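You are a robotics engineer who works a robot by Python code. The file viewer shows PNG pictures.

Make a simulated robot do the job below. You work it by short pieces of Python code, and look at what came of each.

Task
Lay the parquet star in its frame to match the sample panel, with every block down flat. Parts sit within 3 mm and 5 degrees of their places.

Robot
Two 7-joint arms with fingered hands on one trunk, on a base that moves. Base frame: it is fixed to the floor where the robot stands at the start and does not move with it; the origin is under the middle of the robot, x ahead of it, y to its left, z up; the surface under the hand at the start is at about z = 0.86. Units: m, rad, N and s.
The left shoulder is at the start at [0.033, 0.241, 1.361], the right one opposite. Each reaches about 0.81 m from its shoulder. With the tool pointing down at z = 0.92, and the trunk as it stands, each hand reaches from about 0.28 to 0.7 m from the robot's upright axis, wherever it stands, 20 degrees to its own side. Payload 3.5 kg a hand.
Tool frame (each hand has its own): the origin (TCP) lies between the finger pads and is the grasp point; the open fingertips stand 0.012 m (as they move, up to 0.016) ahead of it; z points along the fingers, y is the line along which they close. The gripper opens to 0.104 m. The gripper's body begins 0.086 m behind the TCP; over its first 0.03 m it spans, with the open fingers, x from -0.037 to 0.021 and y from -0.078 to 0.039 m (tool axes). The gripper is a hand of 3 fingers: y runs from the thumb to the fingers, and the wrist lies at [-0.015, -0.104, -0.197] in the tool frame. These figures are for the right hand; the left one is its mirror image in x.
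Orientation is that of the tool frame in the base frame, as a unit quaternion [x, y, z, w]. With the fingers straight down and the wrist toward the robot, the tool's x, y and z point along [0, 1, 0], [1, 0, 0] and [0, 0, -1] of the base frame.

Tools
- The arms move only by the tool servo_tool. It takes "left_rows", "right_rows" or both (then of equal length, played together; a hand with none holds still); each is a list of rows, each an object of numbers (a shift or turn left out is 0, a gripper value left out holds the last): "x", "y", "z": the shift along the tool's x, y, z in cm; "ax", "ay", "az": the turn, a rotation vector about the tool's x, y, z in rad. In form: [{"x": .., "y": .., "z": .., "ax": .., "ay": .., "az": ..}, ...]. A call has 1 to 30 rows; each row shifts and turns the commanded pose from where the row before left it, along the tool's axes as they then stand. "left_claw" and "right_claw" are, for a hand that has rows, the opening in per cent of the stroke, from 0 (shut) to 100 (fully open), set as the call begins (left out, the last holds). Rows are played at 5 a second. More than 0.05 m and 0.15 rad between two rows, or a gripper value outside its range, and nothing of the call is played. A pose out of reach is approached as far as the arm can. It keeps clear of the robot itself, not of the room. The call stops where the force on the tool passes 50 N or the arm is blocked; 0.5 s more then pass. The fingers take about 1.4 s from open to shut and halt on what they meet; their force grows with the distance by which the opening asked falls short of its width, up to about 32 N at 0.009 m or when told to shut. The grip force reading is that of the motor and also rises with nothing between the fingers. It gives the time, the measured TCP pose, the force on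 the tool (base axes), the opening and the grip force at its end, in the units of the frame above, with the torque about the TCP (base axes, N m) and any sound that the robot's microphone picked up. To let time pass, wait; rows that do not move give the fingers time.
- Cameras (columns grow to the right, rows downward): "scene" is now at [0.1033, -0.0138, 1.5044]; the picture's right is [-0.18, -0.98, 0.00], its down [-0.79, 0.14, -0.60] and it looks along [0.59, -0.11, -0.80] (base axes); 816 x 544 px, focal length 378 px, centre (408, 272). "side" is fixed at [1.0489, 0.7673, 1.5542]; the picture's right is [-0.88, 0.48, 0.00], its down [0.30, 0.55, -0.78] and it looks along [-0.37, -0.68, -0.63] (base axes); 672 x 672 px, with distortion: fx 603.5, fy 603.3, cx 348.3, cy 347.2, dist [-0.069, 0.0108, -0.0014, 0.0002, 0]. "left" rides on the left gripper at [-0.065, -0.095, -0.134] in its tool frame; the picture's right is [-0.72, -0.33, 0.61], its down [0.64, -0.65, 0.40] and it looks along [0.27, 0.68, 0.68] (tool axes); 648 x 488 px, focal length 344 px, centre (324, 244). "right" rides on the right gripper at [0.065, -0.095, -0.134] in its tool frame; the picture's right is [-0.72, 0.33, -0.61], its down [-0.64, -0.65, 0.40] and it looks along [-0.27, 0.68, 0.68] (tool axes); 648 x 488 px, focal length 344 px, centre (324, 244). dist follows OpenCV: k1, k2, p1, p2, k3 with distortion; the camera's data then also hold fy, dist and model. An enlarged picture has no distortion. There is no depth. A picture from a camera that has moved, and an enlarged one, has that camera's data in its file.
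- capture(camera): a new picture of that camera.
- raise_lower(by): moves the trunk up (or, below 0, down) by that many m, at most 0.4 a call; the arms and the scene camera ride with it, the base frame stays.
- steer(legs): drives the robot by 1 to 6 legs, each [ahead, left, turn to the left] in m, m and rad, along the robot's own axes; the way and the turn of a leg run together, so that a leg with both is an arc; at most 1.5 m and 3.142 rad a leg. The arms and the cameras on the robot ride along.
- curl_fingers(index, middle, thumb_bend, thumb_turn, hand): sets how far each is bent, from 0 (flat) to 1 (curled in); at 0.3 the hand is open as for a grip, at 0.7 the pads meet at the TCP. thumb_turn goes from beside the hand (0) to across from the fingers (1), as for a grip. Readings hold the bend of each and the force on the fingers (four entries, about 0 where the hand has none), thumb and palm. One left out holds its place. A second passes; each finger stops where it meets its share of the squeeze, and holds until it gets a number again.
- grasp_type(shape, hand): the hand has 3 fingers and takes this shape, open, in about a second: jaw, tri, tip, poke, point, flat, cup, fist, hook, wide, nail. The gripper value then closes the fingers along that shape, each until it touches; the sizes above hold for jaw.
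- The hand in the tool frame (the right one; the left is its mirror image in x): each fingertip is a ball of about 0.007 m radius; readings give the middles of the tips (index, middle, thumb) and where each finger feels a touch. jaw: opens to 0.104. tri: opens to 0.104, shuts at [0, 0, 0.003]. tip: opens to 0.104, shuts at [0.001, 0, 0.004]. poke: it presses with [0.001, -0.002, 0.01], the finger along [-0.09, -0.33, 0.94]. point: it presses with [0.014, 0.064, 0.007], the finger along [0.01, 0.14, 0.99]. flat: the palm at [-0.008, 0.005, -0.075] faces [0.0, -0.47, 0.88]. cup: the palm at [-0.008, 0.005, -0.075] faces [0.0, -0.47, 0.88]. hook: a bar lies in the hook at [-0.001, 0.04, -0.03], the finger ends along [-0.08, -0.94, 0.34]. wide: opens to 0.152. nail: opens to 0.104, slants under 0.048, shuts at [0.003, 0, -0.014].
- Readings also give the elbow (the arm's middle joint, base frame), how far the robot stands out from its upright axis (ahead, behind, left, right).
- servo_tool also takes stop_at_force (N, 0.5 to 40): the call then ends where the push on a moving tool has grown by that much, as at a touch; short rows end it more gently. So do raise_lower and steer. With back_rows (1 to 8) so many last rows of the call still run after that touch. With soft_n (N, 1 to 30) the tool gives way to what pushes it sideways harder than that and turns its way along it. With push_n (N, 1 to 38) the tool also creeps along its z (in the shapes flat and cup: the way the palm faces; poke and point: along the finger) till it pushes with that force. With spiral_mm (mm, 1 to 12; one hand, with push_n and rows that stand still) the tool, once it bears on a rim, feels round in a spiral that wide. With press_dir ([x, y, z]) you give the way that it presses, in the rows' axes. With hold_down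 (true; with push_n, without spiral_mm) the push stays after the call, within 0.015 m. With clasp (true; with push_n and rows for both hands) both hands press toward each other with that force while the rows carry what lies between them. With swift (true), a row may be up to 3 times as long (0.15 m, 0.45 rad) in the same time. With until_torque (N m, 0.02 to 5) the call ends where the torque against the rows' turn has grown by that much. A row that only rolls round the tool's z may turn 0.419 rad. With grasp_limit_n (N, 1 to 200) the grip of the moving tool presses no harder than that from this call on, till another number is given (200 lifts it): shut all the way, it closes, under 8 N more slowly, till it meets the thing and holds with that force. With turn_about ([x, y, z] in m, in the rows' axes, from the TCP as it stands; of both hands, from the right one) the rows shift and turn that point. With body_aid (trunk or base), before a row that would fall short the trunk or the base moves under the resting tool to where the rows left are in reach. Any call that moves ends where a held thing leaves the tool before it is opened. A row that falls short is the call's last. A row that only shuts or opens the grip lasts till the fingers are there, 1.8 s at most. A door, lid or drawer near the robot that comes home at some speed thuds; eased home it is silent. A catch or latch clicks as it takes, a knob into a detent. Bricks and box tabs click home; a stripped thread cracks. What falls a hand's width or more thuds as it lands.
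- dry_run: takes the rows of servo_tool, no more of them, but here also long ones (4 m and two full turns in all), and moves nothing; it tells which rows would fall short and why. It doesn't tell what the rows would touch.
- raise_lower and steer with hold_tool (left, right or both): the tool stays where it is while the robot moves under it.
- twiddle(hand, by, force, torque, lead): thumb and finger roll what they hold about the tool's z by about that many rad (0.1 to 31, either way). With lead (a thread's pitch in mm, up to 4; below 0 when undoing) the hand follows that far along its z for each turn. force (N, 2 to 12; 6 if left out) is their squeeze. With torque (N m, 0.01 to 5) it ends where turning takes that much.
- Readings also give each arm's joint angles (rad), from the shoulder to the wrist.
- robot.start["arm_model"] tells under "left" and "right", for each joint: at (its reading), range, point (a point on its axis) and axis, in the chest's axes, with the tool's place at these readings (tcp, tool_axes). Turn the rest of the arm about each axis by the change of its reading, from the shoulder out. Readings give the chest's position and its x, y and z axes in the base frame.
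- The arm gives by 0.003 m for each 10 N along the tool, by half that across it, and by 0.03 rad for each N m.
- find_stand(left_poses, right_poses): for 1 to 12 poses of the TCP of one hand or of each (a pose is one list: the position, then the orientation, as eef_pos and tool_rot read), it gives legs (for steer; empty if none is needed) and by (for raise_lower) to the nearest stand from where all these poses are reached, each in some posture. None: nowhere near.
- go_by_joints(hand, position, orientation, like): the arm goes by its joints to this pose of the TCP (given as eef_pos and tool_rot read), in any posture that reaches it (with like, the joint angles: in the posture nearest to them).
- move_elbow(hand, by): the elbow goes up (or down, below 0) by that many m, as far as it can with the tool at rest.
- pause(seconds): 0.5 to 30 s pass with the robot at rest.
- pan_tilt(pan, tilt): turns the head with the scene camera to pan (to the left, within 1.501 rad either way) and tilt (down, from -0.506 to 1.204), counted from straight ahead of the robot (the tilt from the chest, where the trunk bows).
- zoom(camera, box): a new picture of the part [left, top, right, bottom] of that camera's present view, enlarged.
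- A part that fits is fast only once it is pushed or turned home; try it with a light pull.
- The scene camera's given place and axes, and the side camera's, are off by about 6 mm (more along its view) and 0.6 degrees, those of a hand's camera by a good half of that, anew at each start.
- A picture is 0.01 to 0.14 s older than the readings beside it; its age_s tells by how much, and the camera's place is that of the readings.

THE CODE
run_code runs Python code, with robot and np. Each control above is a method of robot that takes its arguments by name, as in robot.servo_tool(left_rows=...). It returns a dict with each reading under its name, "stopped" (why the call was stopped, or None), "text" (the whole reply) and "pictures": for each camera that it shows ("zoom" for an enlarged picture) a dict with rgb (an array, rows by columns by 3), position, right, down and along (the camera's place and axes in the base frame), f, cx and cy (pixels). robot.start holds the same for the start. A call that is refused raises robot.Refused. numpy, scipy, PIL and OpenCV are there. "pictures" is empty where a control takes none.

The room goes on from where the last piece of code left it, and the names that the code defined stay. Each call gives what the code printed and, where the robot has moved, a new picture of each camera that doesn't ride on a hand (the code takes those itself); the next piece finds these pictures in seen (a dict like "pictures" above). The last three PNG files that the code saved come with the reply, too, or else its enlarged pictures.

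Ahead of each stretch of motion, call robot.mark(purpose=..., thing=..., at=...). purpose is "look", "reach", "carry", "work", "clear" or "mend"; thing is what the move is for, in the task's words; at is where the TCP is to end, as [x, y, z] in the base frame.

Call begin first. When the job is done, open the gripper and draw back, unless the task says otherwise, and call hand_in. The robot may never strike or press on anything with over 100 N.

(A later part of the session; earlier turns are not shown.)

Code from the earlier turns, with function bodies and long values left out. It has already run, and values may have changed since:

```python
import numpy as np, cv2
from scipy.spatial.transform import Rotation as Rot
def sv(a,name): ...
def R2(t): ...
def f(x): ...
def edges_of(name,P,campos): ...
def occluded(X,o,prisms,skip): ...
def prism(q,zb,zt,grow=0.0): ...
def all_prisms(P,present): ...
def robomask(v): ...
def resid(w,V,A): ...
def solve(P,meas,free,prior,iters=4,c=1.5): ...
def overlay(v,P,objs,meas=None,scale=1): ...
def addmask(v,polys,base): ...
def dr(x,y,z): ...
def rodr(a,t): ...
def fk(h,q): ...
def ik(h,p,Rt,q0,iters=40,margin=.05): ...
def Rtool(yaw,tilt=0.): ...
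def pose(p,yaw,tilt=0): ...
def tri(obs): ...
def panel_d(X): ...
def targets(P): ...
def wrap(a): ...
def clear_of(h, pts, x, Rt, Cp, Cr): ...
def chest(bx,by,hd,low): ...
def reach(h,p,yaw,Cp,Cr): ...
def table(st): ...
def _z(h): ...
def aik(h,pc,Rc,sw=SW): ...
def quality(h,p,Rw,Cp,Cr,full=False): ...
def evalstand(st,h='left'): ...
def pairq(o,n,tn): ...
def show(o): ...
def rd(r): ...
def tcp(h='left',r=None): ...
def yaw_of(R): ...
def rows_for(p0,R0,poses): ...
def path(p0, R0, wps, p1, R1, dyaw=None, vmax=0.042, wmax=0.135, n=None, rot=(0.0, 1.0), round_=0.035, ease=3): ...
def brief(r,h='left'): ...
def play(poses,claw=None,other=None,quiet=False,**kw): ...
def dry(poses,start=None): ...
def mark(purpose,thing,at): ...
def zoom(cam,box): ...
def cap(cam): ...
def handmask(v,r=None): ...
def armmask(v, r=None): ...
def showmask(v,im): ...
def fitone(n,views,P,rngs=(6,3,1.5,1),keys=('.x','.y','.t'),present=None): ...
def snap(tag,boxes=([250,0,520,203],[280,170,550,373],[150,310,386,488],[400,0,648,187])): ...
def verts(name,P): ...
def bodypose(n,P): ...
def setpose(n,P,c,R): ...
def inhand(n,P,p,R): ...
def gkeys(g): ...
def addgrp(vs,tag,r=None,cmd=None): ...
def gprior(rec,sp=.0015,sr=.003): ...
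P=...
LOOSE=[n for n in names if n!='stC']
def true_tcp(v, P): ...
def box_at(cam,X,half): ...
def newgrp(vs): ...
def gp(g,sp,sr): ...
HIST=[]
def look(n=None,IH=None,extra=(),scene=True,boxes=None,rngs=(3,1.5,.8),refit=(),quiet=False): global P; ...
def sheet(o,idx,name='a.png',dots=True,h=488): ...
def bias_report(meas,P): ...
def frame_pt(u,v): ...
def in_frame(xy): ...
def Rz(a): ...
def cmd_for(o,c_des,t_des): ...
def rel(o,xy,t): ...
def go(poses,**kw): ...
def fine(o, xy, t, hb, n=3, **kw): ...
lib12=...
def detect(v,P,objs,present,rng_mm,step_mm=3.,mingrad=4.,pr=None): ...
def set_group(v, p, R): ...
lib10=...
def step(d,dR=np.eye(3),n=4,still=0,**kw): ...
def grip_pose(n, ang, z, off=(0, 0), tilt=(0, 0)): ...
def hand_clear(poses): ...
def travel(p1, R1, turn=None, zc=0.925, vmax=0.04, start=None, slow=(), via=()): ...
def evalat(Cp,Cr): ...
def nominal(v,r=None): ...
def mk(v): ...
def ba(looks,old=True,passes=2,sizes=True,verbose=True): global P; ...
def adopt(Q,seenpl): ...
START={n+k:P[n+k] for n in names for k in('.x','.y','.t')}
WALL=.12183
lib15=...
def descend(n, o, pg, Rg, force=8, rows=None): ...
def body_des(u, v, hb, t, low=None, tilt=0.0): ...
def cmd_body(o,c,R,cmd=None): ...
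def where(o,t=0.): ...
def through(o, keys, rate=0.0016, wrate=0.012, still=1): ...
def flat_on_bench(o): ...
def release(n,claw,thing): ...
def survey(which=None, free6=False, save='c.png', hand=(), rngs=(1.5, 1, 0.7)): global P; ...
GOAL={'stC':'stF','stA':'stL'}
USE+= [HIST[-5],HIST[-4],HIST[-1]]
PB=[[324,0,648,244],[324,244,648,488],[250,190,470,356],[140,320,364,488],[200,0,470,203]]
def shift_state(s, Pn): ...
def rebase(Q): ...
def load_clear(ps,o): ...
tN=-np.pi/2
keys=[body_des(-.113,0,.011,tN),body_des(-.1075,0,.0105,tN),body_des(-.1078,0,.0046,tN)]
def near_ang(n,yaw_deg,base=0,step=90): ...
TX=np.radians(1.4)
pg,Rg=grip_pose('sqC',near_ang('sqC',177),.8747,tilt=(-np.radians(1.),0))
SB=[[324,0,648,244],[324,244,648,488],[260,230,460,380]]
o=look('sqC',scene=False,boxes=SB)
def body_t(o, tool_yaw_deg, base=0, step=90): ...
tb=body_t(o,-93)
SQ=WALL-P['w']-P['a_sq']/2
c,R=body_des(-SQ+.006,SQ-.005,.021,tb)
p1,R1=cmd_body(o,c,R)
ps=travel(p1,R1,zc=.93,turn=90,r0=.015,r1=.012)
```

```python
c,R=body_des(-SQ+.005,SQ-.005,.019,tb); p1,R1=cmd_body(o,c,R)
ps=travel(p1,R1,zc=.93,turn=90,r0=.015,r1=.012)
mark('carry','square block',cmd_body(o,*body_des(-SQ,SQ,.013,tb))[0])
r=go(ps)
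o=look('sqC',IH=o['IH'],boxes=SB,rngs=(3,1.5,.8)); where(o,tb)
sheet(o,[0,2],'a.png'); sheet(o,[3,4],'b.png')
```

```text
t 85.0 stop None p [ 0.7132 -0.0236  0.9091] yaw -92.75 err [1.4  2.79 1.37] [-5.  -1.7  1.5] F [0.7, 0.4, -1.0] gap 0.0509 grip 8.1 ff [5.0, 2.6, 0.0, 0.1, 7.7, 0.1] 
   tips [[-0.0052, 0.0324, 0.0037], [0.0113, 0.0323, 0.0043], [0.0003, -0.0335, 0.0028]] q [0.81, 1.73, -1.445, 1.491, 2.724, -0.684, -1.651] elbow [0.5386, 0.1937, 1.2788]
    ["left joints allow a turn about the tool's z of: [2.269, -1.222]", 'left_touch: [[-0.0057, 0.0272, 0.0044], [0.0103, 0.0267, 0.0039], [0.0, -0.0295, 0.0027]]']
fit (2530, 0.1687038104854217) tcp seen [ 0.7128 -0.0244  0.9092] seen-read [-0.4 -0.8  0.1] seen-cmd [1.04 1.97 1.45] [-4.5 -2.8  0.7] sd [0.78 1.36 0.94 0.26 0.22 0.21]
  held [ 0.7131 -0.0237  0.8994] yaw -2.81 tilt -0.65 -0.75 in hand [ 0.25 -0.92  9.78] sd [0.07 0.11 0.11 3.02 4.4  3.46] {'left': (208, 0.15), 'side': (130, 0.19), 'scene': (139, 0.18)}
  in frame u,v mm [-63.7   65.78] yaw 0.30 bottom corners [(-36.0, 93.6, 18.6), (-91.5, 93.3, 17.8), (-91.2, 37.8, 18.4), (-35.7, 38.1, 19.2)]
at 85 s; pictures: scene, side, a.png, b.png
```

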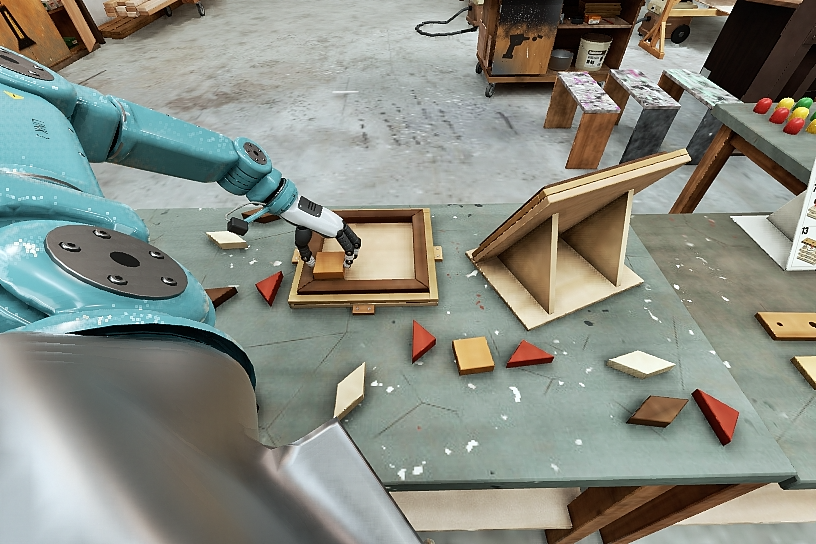

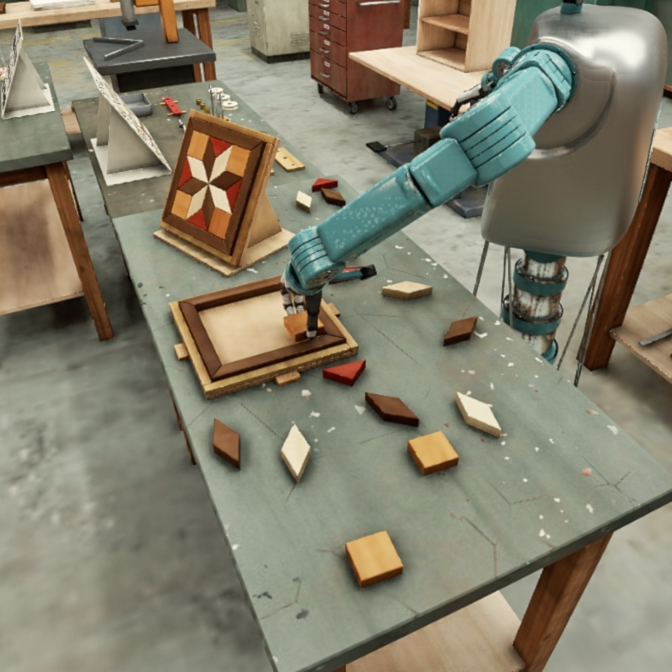

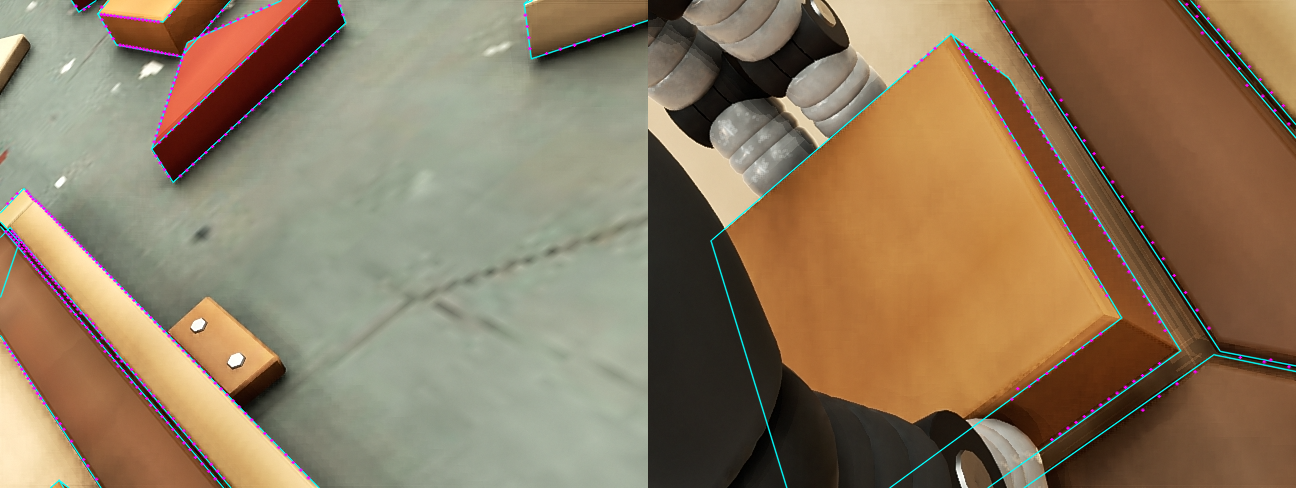

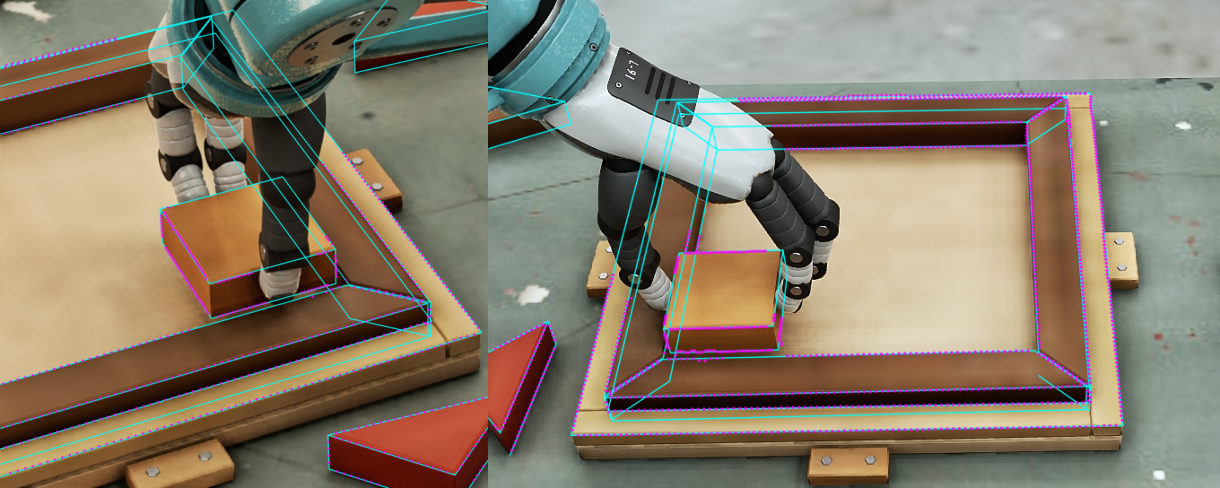

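```python
keys=[body_des(-.0655,.0665,.0133,tb),body_des(-.0690,.0690,.0131,tb)]
r=go(through(o,keys,rate=.0015),stop_at_force=5)
o=look('sqC',prev=o,boxes=SB); where(o,tb)
if np.abs(np.abs(in_frame(o['c']))-SQ).max()<.001 and o['c'][2]<.8955:
    release('sqC',60,'square block')
    o2=look('sqC',prev={**o,'IH':None},boxes=SB); where(o2,tb); P['sqC.dz']=P['sqC.a']=P['sqC.b']=0.
    sheet(o2,[1,2],'a.png'); sheet(o2,[3,4],'b.png')
else: sheet(o,[1,2],'a.png'); sheet(o,[3,4],'b.png')
```

```text
t 86.7 stop None p [ 0.7094 -0.0217  0.9033] yaw -92.86 err [2.59 1.3  0.97] [2.  0.7 4.6] F [0.5, -0.7, 0.2] gap 0.0501 grip 7.8 ff [4.8, 2.7, 0.0, 0.1, 7.8, 0.1] 
   tips [[-0.0052, 0.0324, 0.0037], [0.0113, 0.0323, 0.0043], [0.0017, -0.0337, 0.0035]] q [0.799, 1.721, -1.44, 1.491, 2.7, -0.688, -1.625] elbow [0.5441, 0.1936, 1.2739]
    ["left joints allow a turn about the tool's z of: [2.269, -1.222]", 'left_touch: [[-0.0061, 0.0269, 0.0038], [0.0111, 0.0272, 0.004], [0.0009, -0.0285, 0.0043]]']
fit (2350, 0.15423732229507855) tcp seen [ 0.7089 -0.0227  0.9042] seen-read [-0.5 -1.   0.9] seen-cmd [2.14 0.29 1.84] [ 3.2 -0.8  4. ] sd [0.87 1.39 0.97 0.27 0.24 0.23]
  held [ 0.7094 -0.0218  0.8935] yaw -3.42 tilt 1.07 0.17 in hand [ 0.52 -0.93 10.66] sd [0.08 0.12 0.12 3.39 4.55 3.85] {'left': (114, 0.15), 'side': (99, 0.14), 'scene': (104, 0.16)}
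  in frame u,v mm [-67.56  67.46] yaw -0.31 bottom corners [(-39.7, 95.2, 13.0), (-95.2, 95.5, 13.2), (-95.5, 40.0, 12.2), (-40.0, 39.7, 12.0)]
at 87 s; pictures: scene, side, a.png, b.png
```

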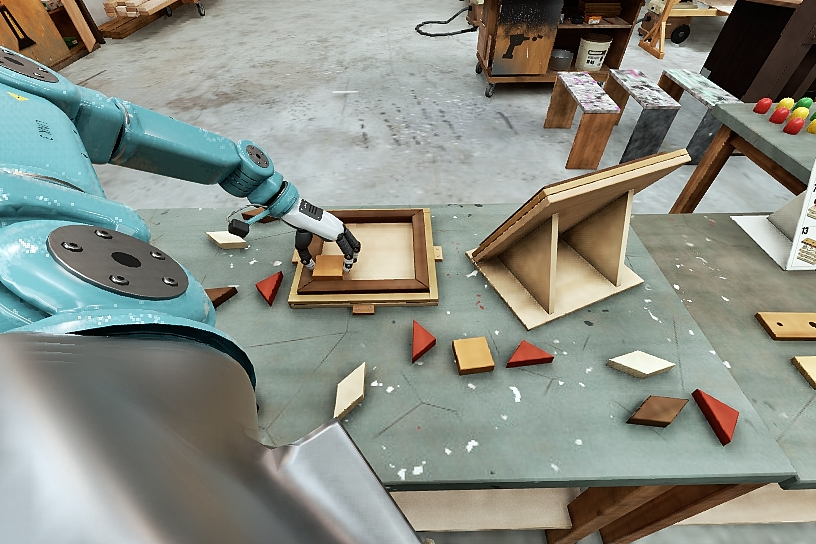

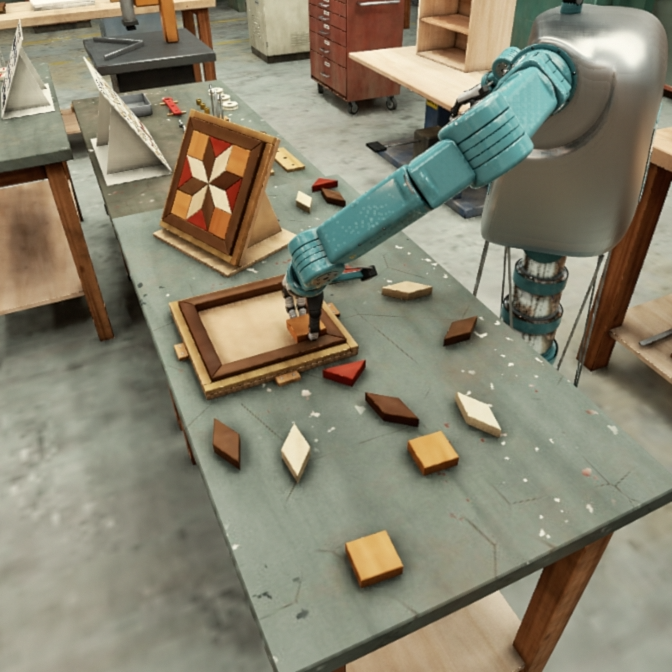

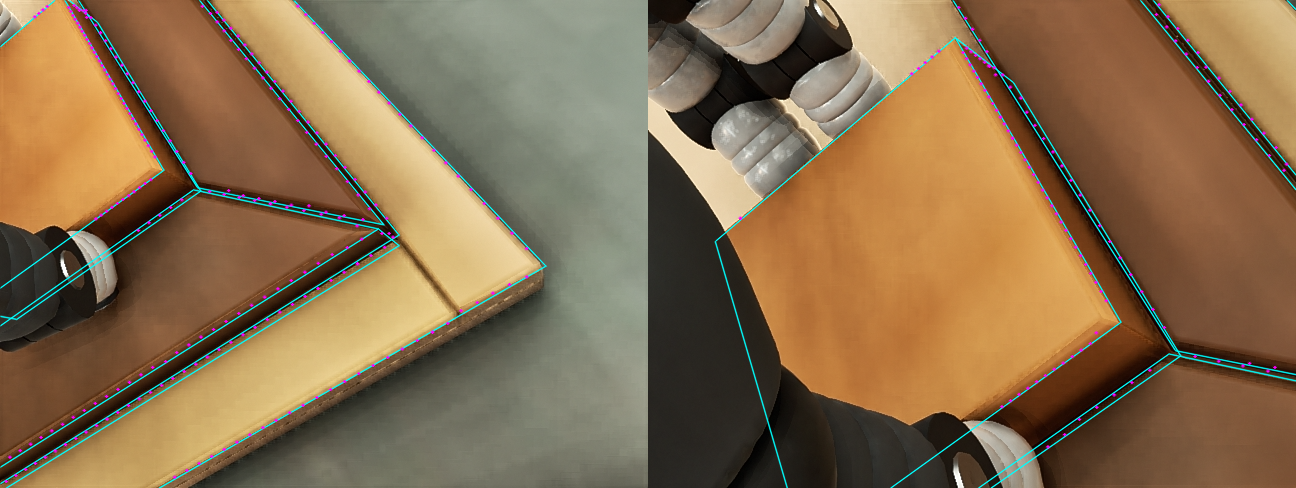

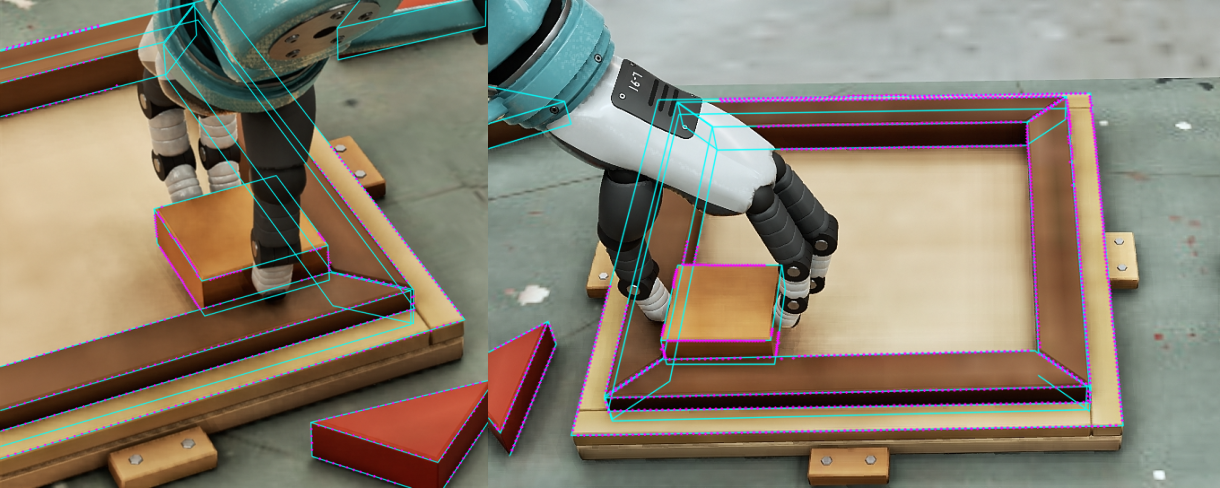

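```python
lib10=lib10.replace("P,sd,st=solve(P,m,fr_,pri,iters=3,c=max(1.5,rng*1.5))","P,sd,st=solve(P,m,fr_,pri,iters=3,c=max(1.5,rng*1.5),extra=ex)").replace("    for s in refit:","""    ex=[]
    if n and IH is not None and tie:
        def fun(Q):
            a,b=inhand(n,Q,*true_tcp(hv[0],Q)); return np.r_[(a-IH[0])/tie,Rot.from_matrix(b@IH[1].T).as_rotvec()/(tie*40)]
        ex=[(fun,gkeys(g)+[n+k for k in('.x','.y','.t','.dz','.a','.b')])]
    for s in refit:""").replace("refit=(),","refit=(),tie=.00012,")
open('lib10.py','w').write(lib10); exec(lib10)
d=R2(P['fr.t'])@np.array([-.0015,.0015])
r=step(np.r_[d,.0003],Rz(np.radians(.25)),n=3,still=1)
o=look('sqC',prev={**o,'IH':HIST[-2]['IH']},boxes=SB); where(o,tb)
release('sqC',60,'square block')
o2=look('sqC',prev={**o,'IH':None},boxes=SB); where(o2,tb); P['sqC.dz']=P['sqC.a']=P['sqC.b']=0.
sheet(o2,[1,2],'a.png'); sheet(o2,[3,4],'b.png')
```

```text
t 87.6 stop None p [ 0.7076 -0.0213  0.9055] yaw -92.86 err [2.21 0.12 2.87] [2.  0.7 0.2] F [2.4, -2.1, -0.7] gap 0.0501 grip 8.0 ff [5.1, 3.1, 0.0, 0.0, 6.7, 0.1] 
   tips [[-0.0052, 0.0324, 0.0037], [0.0113, 0.0323, 0.0043], [0.0017, -0.0337, 0.0035]] q [0.799, 1.728, -1.445, 1.499, 2.707, -0.684, -1.632] elbow [0.5411, 0.1954, 1.2767]
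    ["left joints allow a turn about the tool's z of: [2.269, -1.222]", 'left_touch: [[-0.006, 0.0274, 0.0042], [0.0107, 0.0275, 0.0043], [0.0011, -0.028, 0.0035]]']
fit (2301, 0.1901946655929124) tcp seen [ 0.7078 -0.0218  0.9047] seen-read [ 0.2 -0.5 -0.8] seen-cmd [ 2.42 -0.35  2.04] [ 1.2 -0.2 -0. ] sd [0.64 1.33 0.75 0.27 0.16 0.13]
  held [ 0.7082 -0.0209  0.8948] yaw -3.05 tilt 0.44 -0.37 in hand [ 0.51 -0.93  9.86] sd [0.07 0.09 0.12 2.91 3.41 3.09] {'left': (114, 0.17), 'side': (96, 0.23), 'scene': (108, 0.23)}
  in frame u,v mm [-68.77  68.32] yaw 0.07 bottom corners [(-41.0, 96.2, 14.3), (-96.5, 96.1, 14.0), (-96.4, 40.6, 13.5), (-40.9, 40.7, 13.9)]
released: gap 0.0625 ff [0.0, 0.0, 0.0, 0.1, 0.1, 0.0] []
fit (2433, 0.19322624914815906) tcp seen [ 0.7068 -0.0211  0.9053] seen-read [-0.3  0.2  0.9] seen-cmd [1.36 0.35 2.24] [ 2.3 -0.7  0.5] sd [0.82 1.31 0.82 0.27 0.21 0.21]
  held [ 0.7088 -0.0214  0.8814] yaw -2.85 tilt 1.98 0.40 in hand [ 2.33  0.1  23.86] sd [0.09 0.09 0.11 3.65 3.66 3.91] {'left': (134, 0.2), 'side': (109, 0.16), 'scene': (126, 0.17)}
  in frame u,v mm [-68.2   67.89] yaw 0.26 bottom corners [(-40.6, 96.1, 1.2), (-96.2, 95.8, 1.7), (-95.9, 40.3, -0.2), (-40.4, 40.6, -0.7)]
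at 89 s; pictures: scene, side, a.png, b.png
```

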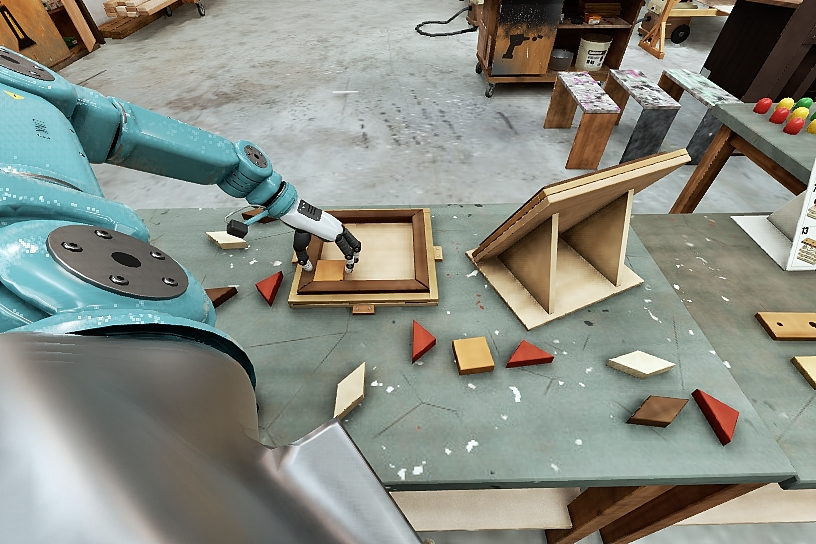

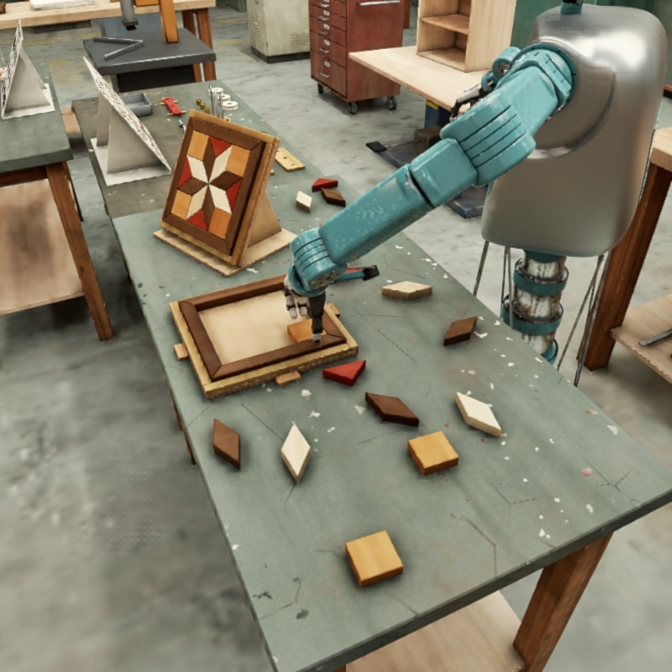

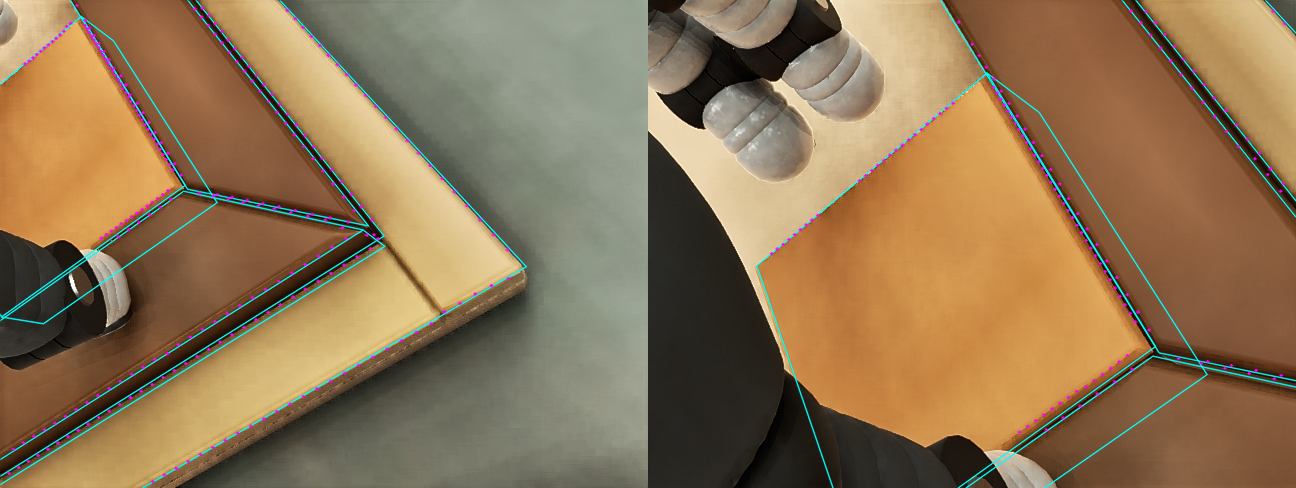

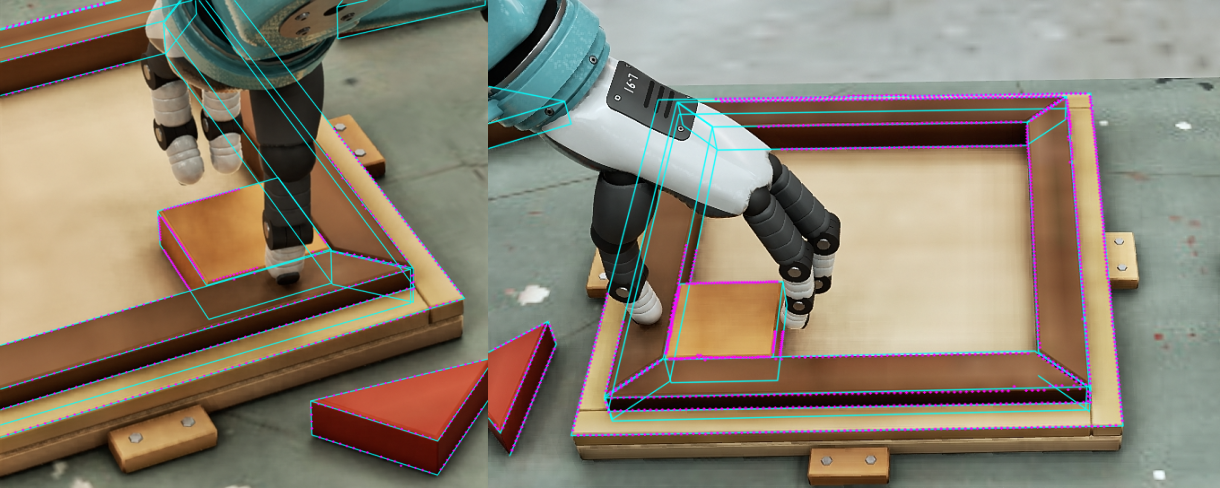

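```python
v=zoom('left',[360,295,468,376]); sv(cv2.resize(v['rgb'],None,fx=1.6,fy=1.6,interpolation=cv2.INTER_CUBIC),'a.png')
v2=zoom('side',[275,305,365,395]); sv(v2,'b.png')
```

```text
at 89 s; pictures: a.png, b.png
```

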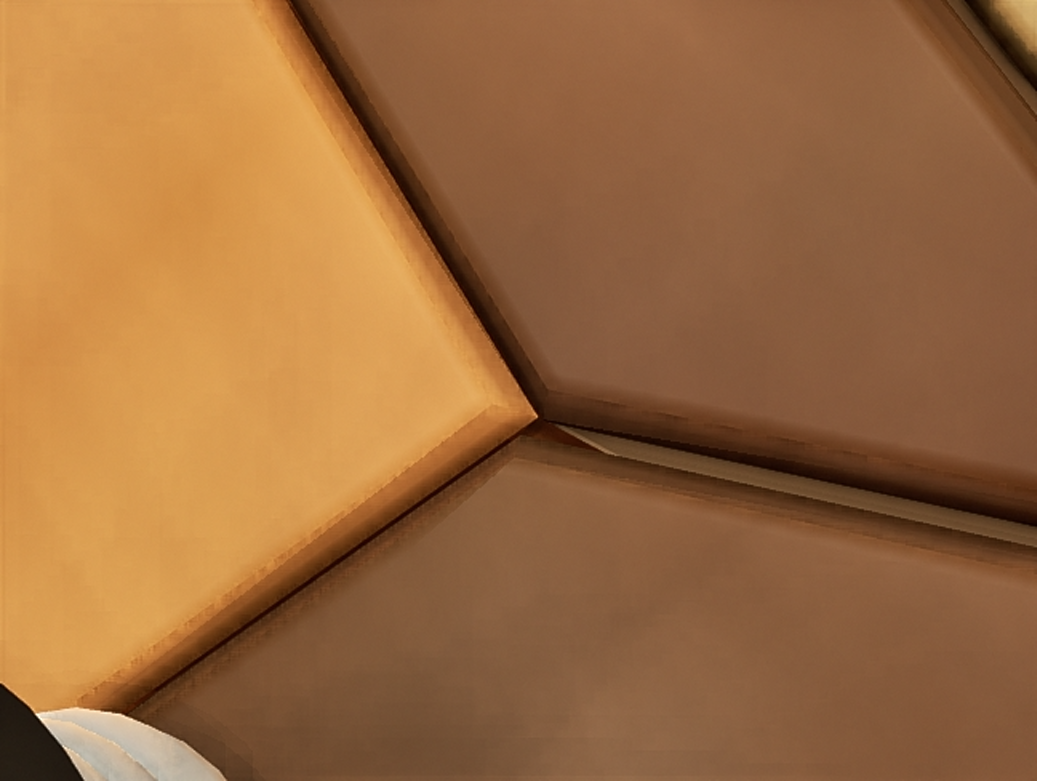

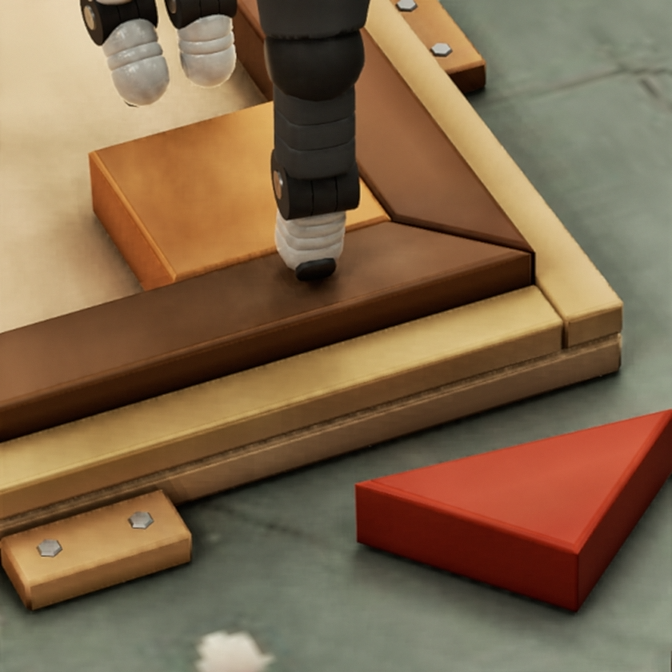

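```python
lib12=lib12.replace("-(.6 if top else -.6),0,1)","-(.6 if top and rng_mm>1.25 else (0 if top else -.6)),0,1)"); open('lib12.py','w').write(lib12); exec(lib12)
TOFF=(.0012,.0037); TILT=(-np.radians(1.),0)
pg,Rg=grip_pose('trB',90,.8747,off=TOFF,tilt=TILT); print(pg,np.degrees(yaw_of(Rg)))
ps=travel(pg+[0,0,.02],Rg); print(len(ps),hand_clear(ps))
mark('reach','red triangle',pg)
r=go(ps,claw=46)
o=look(None,boxes=SB+[[140,320,364,488]]); USE.append(o)
s=survey()
sheet(o,[0,2],'a.png')
```

```text
[ 0.5447386  -0.18628435  0.87821692] -95.81194591257955
11 0.12463671525930488
t 91.3 stop None p [ 0.5447 -0.1862  0.9024] yaw -95.50 err [-0.04  0.08  4.18] [-0.5  1.2  5.4] F [0.3, 0.8, 0.4] gap 0.0487 grip 0.1 ff [0.0, 0.0, 0.0, 0.0, 0.0, 0.1] 
   tips [[-0.0062, 0.0316, 0.0038], [0.0112, 0.0312, 0.0041], [0.0001, -0.0318, 0.0029]] q [0.414, 1.541, -0.934, 2.138, 1.223, -0.422, -0.045] elbow [0.5635, 0.1636, 1.2402]
    ["left joints allow a turn about the tool's z of: [0.0, 0.0]"]
fit (1315, 0.14737825531302212) tcp seen [ 0.5447 -0.186   0.9016] seen-read [ 0.   0.2 -0.8] seen-cmd [-0.    0.29  3.38] [-1.9  1.3  6.3] sd [0.7  1.28 0.55 0.3  0.19 0.17]
survey (3262, 0.13249835172572189)
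   stC stF off [0.08 0.41] yaw -0.03 sd [0.06 0.26]
   stA stL off [0.4  0.56] yaw 0.02 sd [0.18 0.06]
   stD stR off [-0.01 -0.3 ] yaw 0.10 sd [0.25 0.06]
   stB stN off [-0.45  0.81] yaw 0.07 sd [0.05 0.18]
   sqC sqNL off [-0.62  0.58] yaw 0.13 sd [0.09 0.14]
at 91 s; pictures: scene, side, c.png, a.png
```

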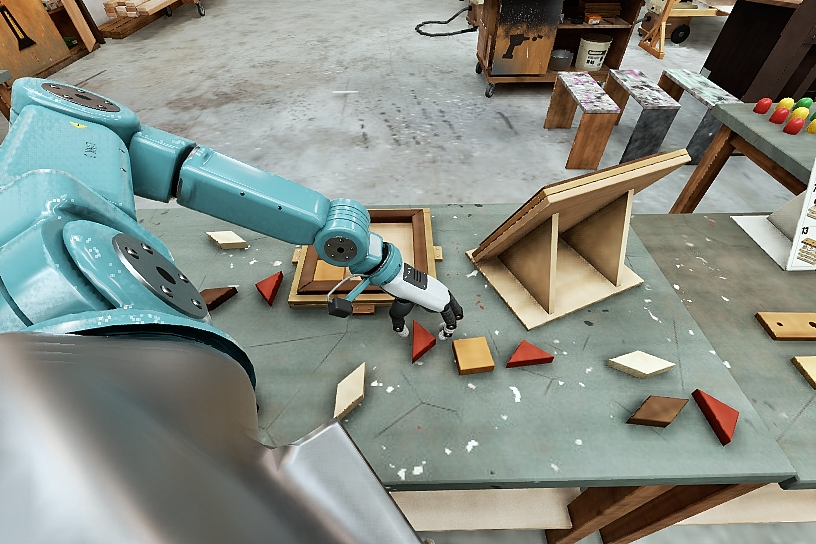

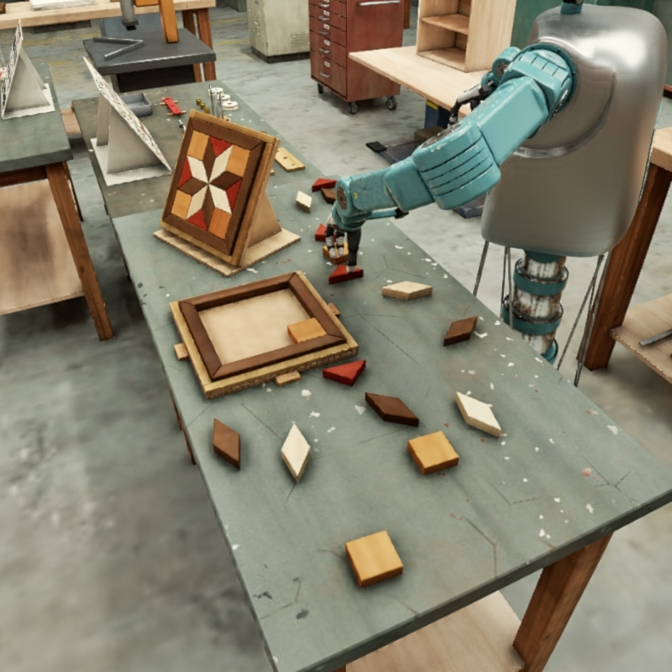

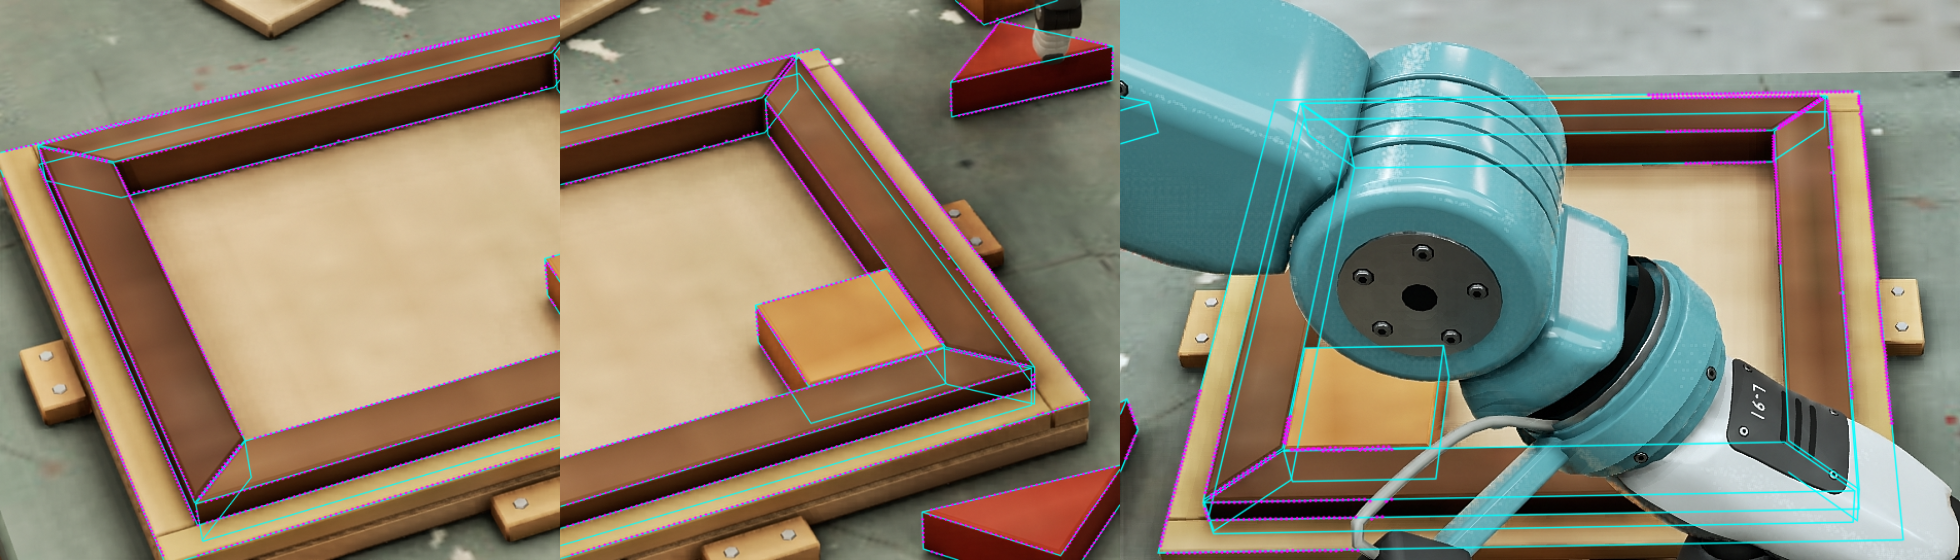

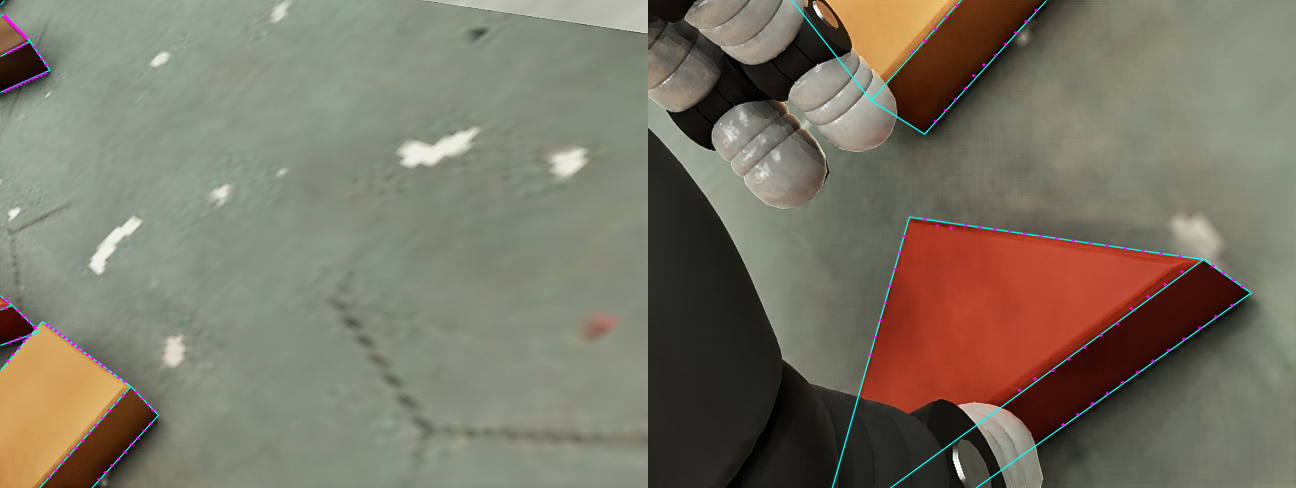

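```python
lib15=lib15.replace("force=8,rows=None):","force=8,claw=None):").replace("r=play(ps,quiet=True);","r=go(ps,quiet=True,claw=claw)\n    if r is None: return None\n    ").replace("\n     e=tcp","\n    e=tcp")
open('lib15.py','w').write(lib15); exec(lib15)
pg,Rg=grip_pose('trB',90,.8747,off=TOFF,tilt=TILT)
r=descend('trB',o,pg,Rg,claw=41)
LOOSE.remove('trB'); GOAL['trB']='trL'
o=look('trB',scene=False,boxes=SB,refit=['sqD']); flat_on_bench(o)
print(P['sqD.x']-START['sqD.x'],P['sqD.y']-START['sqD.y'])
sheet(o,[2,3],'a.png')
```

```text
correction mm [  0.   -0.2 -23.8] [ 1.9 -1.3 -6.3]
at grip pose, off by [ 1.9  0.2 -1.7] None [0.0, 0.0, 0.1, 0.0, 0.0, 0.0]
t 94.3 stop None p [ 0.546  -0.187   0.8774] yaw -95.96 err [ 1.24 -0.53  1.25] [-4.3  4.5  3.7] F [-0.6, -0.1, -1.2] gap 0.0315 grip 5.2 ff [2.4, 1.7, 0.1, 0.0, 4.0, 0.0] 
   tips [[-0.0072, 0.0215, 0.0037], [0.0107, 0.0223, 0.0024], [-0.0001, -0.0221, 0.0042]] q [0.391, 1.484, -0.953, 2.079, 1.197, -0.401, -0.079] elbow [0.5625, 0.1583, 1.219]
    ["left joints allow a turn about the tool's z of: [0.0, 0.0]", 'left_touch: [[-0.0033, 0.0183, 0.0044], [0.0066, 0.0182, 0.0026], [-0.0004, -0.0167, 0.0027]]']
fit (694, 0.11280910815567416) tcp seen [ 0.5452 -0.1868  0.8778] seen-read [-0.8  0.2  0.4] seen-cmd [ 0.45 -0.3   1.6 ] [-3.5  4.4  3.9] sd [1.52 1.76 1.54 0.38 0.5  0.36]
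  held [ 0.5469 -0.1839  0.8697] yaw 177.35 tilt 1.42 -1.51 in hand [ 1.4  -3.17  8.  ] sd [0.27 0.41 0.36 6.84 7.45 6.19] {'left': (135, 0.09), 'side': (99, 0.1), 'scene': (1, 0.0)}
-0.00017691549665022066 -0.0005406054896359147
at 94 s; pictures: scene, side, a.png
```

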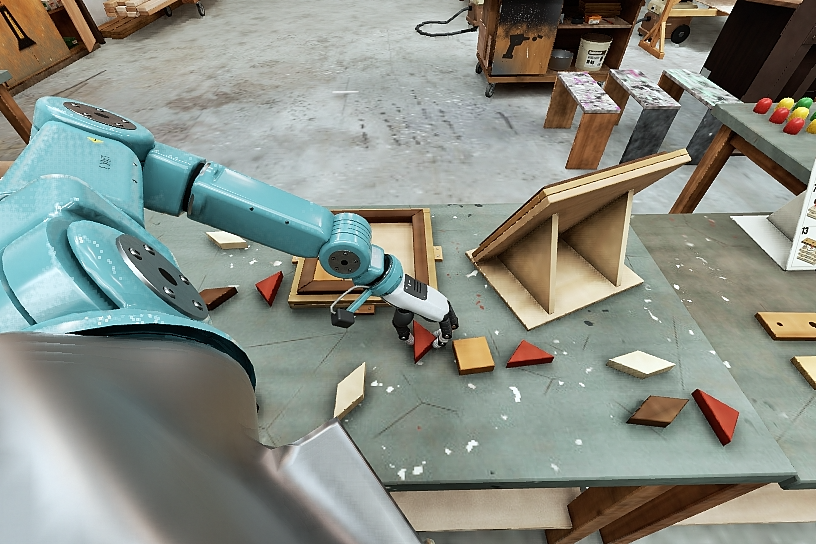

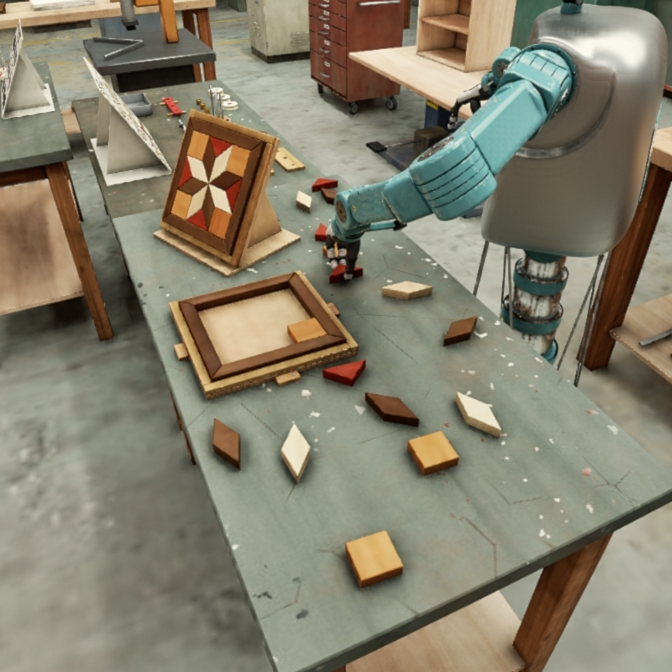

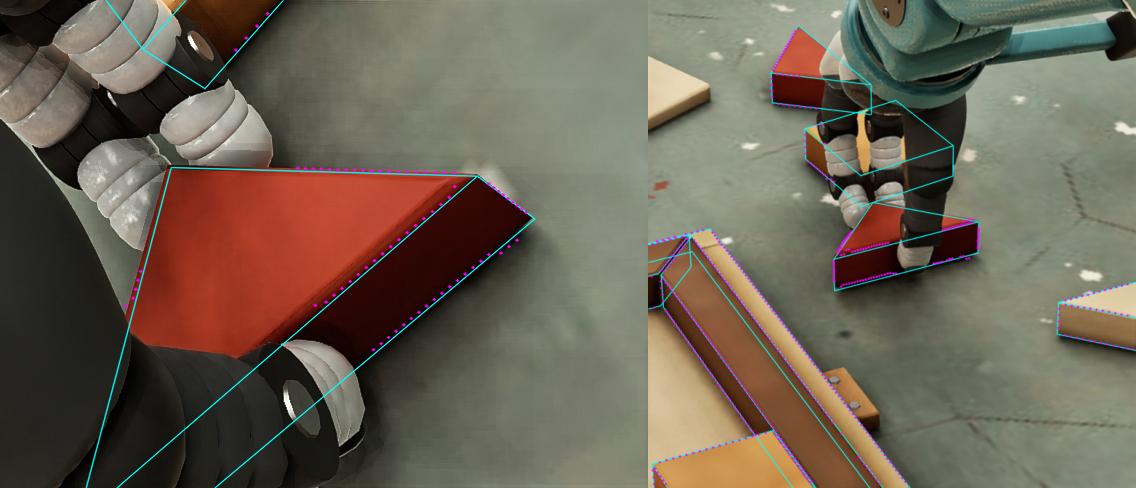

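```python
o=look('trB',scene=False,boxes=SB)
TR=WALL-P['w']-P['a_tr']/np.sqrt(2)/3; tb=np.pi; print(TR)
c,R=body_des(0.003,TR-.005,.020,tb); p1,R1=cmd_body(o,c,R)
ps=travel(p1,R1,zc=.93,r0=.015,r1=.012); print(len(ps),hand_clear(ps))
mark('carry','red triangle',cmd_body(o,*body_des(0,TR,.013,tb))[0])
r=go(ps)
o=look('trB',IH=o['IH'],boxes=SB,rngs=(3,1.5,.8),tie=.001); where(o,tb)
sheet(o,[1,2],'a.png'); sheet(o,[3,4],'b.png')
```

```text
fit (685, 0.14145176016341418) tcp seen [ 0.5451 -0.1867  0.8774] seen-read [-0.9  0.3 -0. ] seen-cmd [ 0.31 -0.23  1.2 ] [-4.4  4.6  4.5] sd [1.38 1.76 1.53 0.37 0.33 0.27]
  held [ 0.547  -0.1839  0.8696] yaw 177.62 tilt 2.74 -0.94 in hand [ 1.69 -3.17  7.66] sd [0.2  0.27 0.27 7.09 7.73 5.84] {'left': (132, 0.22), 'side': (106, 0.29), 'scene': (1, 0.0)}
0.08353718246888935
13 0.12454942166455975
t 97.5 stop None p [ 0.7798 -0.0169  0.9078] yaw -96.86 err [ 1.53 -0.09  0.22] [-2.   0.1  0.4] F [-0.5, -0.8, 0.4] gap 0.0275 grip 8.2 ff [5.1, 4.4, 0.0, 0.0, 7.4, 0.1] 
   tips [[-0.0057, 0.0194, 0.0041], [0.0104, 0.0214, 0.0042], [0.0001, -0.0229, 0.0026]] q [0.686, 1.487, -1.175, 0.944, 2.69, -1.077, -1.765] elbow [0.5655, 0.1519, 1.2225]
    ["left joints allow a turn about the tool's z of: [0.524, -0.873]", 'left_touch: [[-0.0031, 0.017, 0.0038], [0.007, 0.0173, 0.0038], [0.0015, -0.0173, 0.0033]]']
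fit (2576, 0.13214679194964743) tcp seen [ 0.78   -0.0164  0.9085] seen-read [0.2 0.5 0.7] seen-cmd [1.72 0.38 0.89] [-0.9  0.3  0.5] sd [0.69 1.1  0.99 0.24 0.18 0.17]
  held [ 0.7822 -0.0131  0.9001] yaw 175.59 tilt -1.81 1.69 in hand [ 1.93 -4.12  8.12] sd [0.12 0.09 0.11 3.18 6.25 3.74] {'left': (132, 0.08), 'side': (114, 0.2), 'scene': (107, 0.09)}
  in frame u,v mm [ 4.71 80.15] yaw -1.29 bottom corners [(-34.2, 93.7, 19.8), (3.9, 53.9, 20.1), (43.7, 91.9, 17.7)]
at 98 s; pictures: scene, side, a.png, b.png
```

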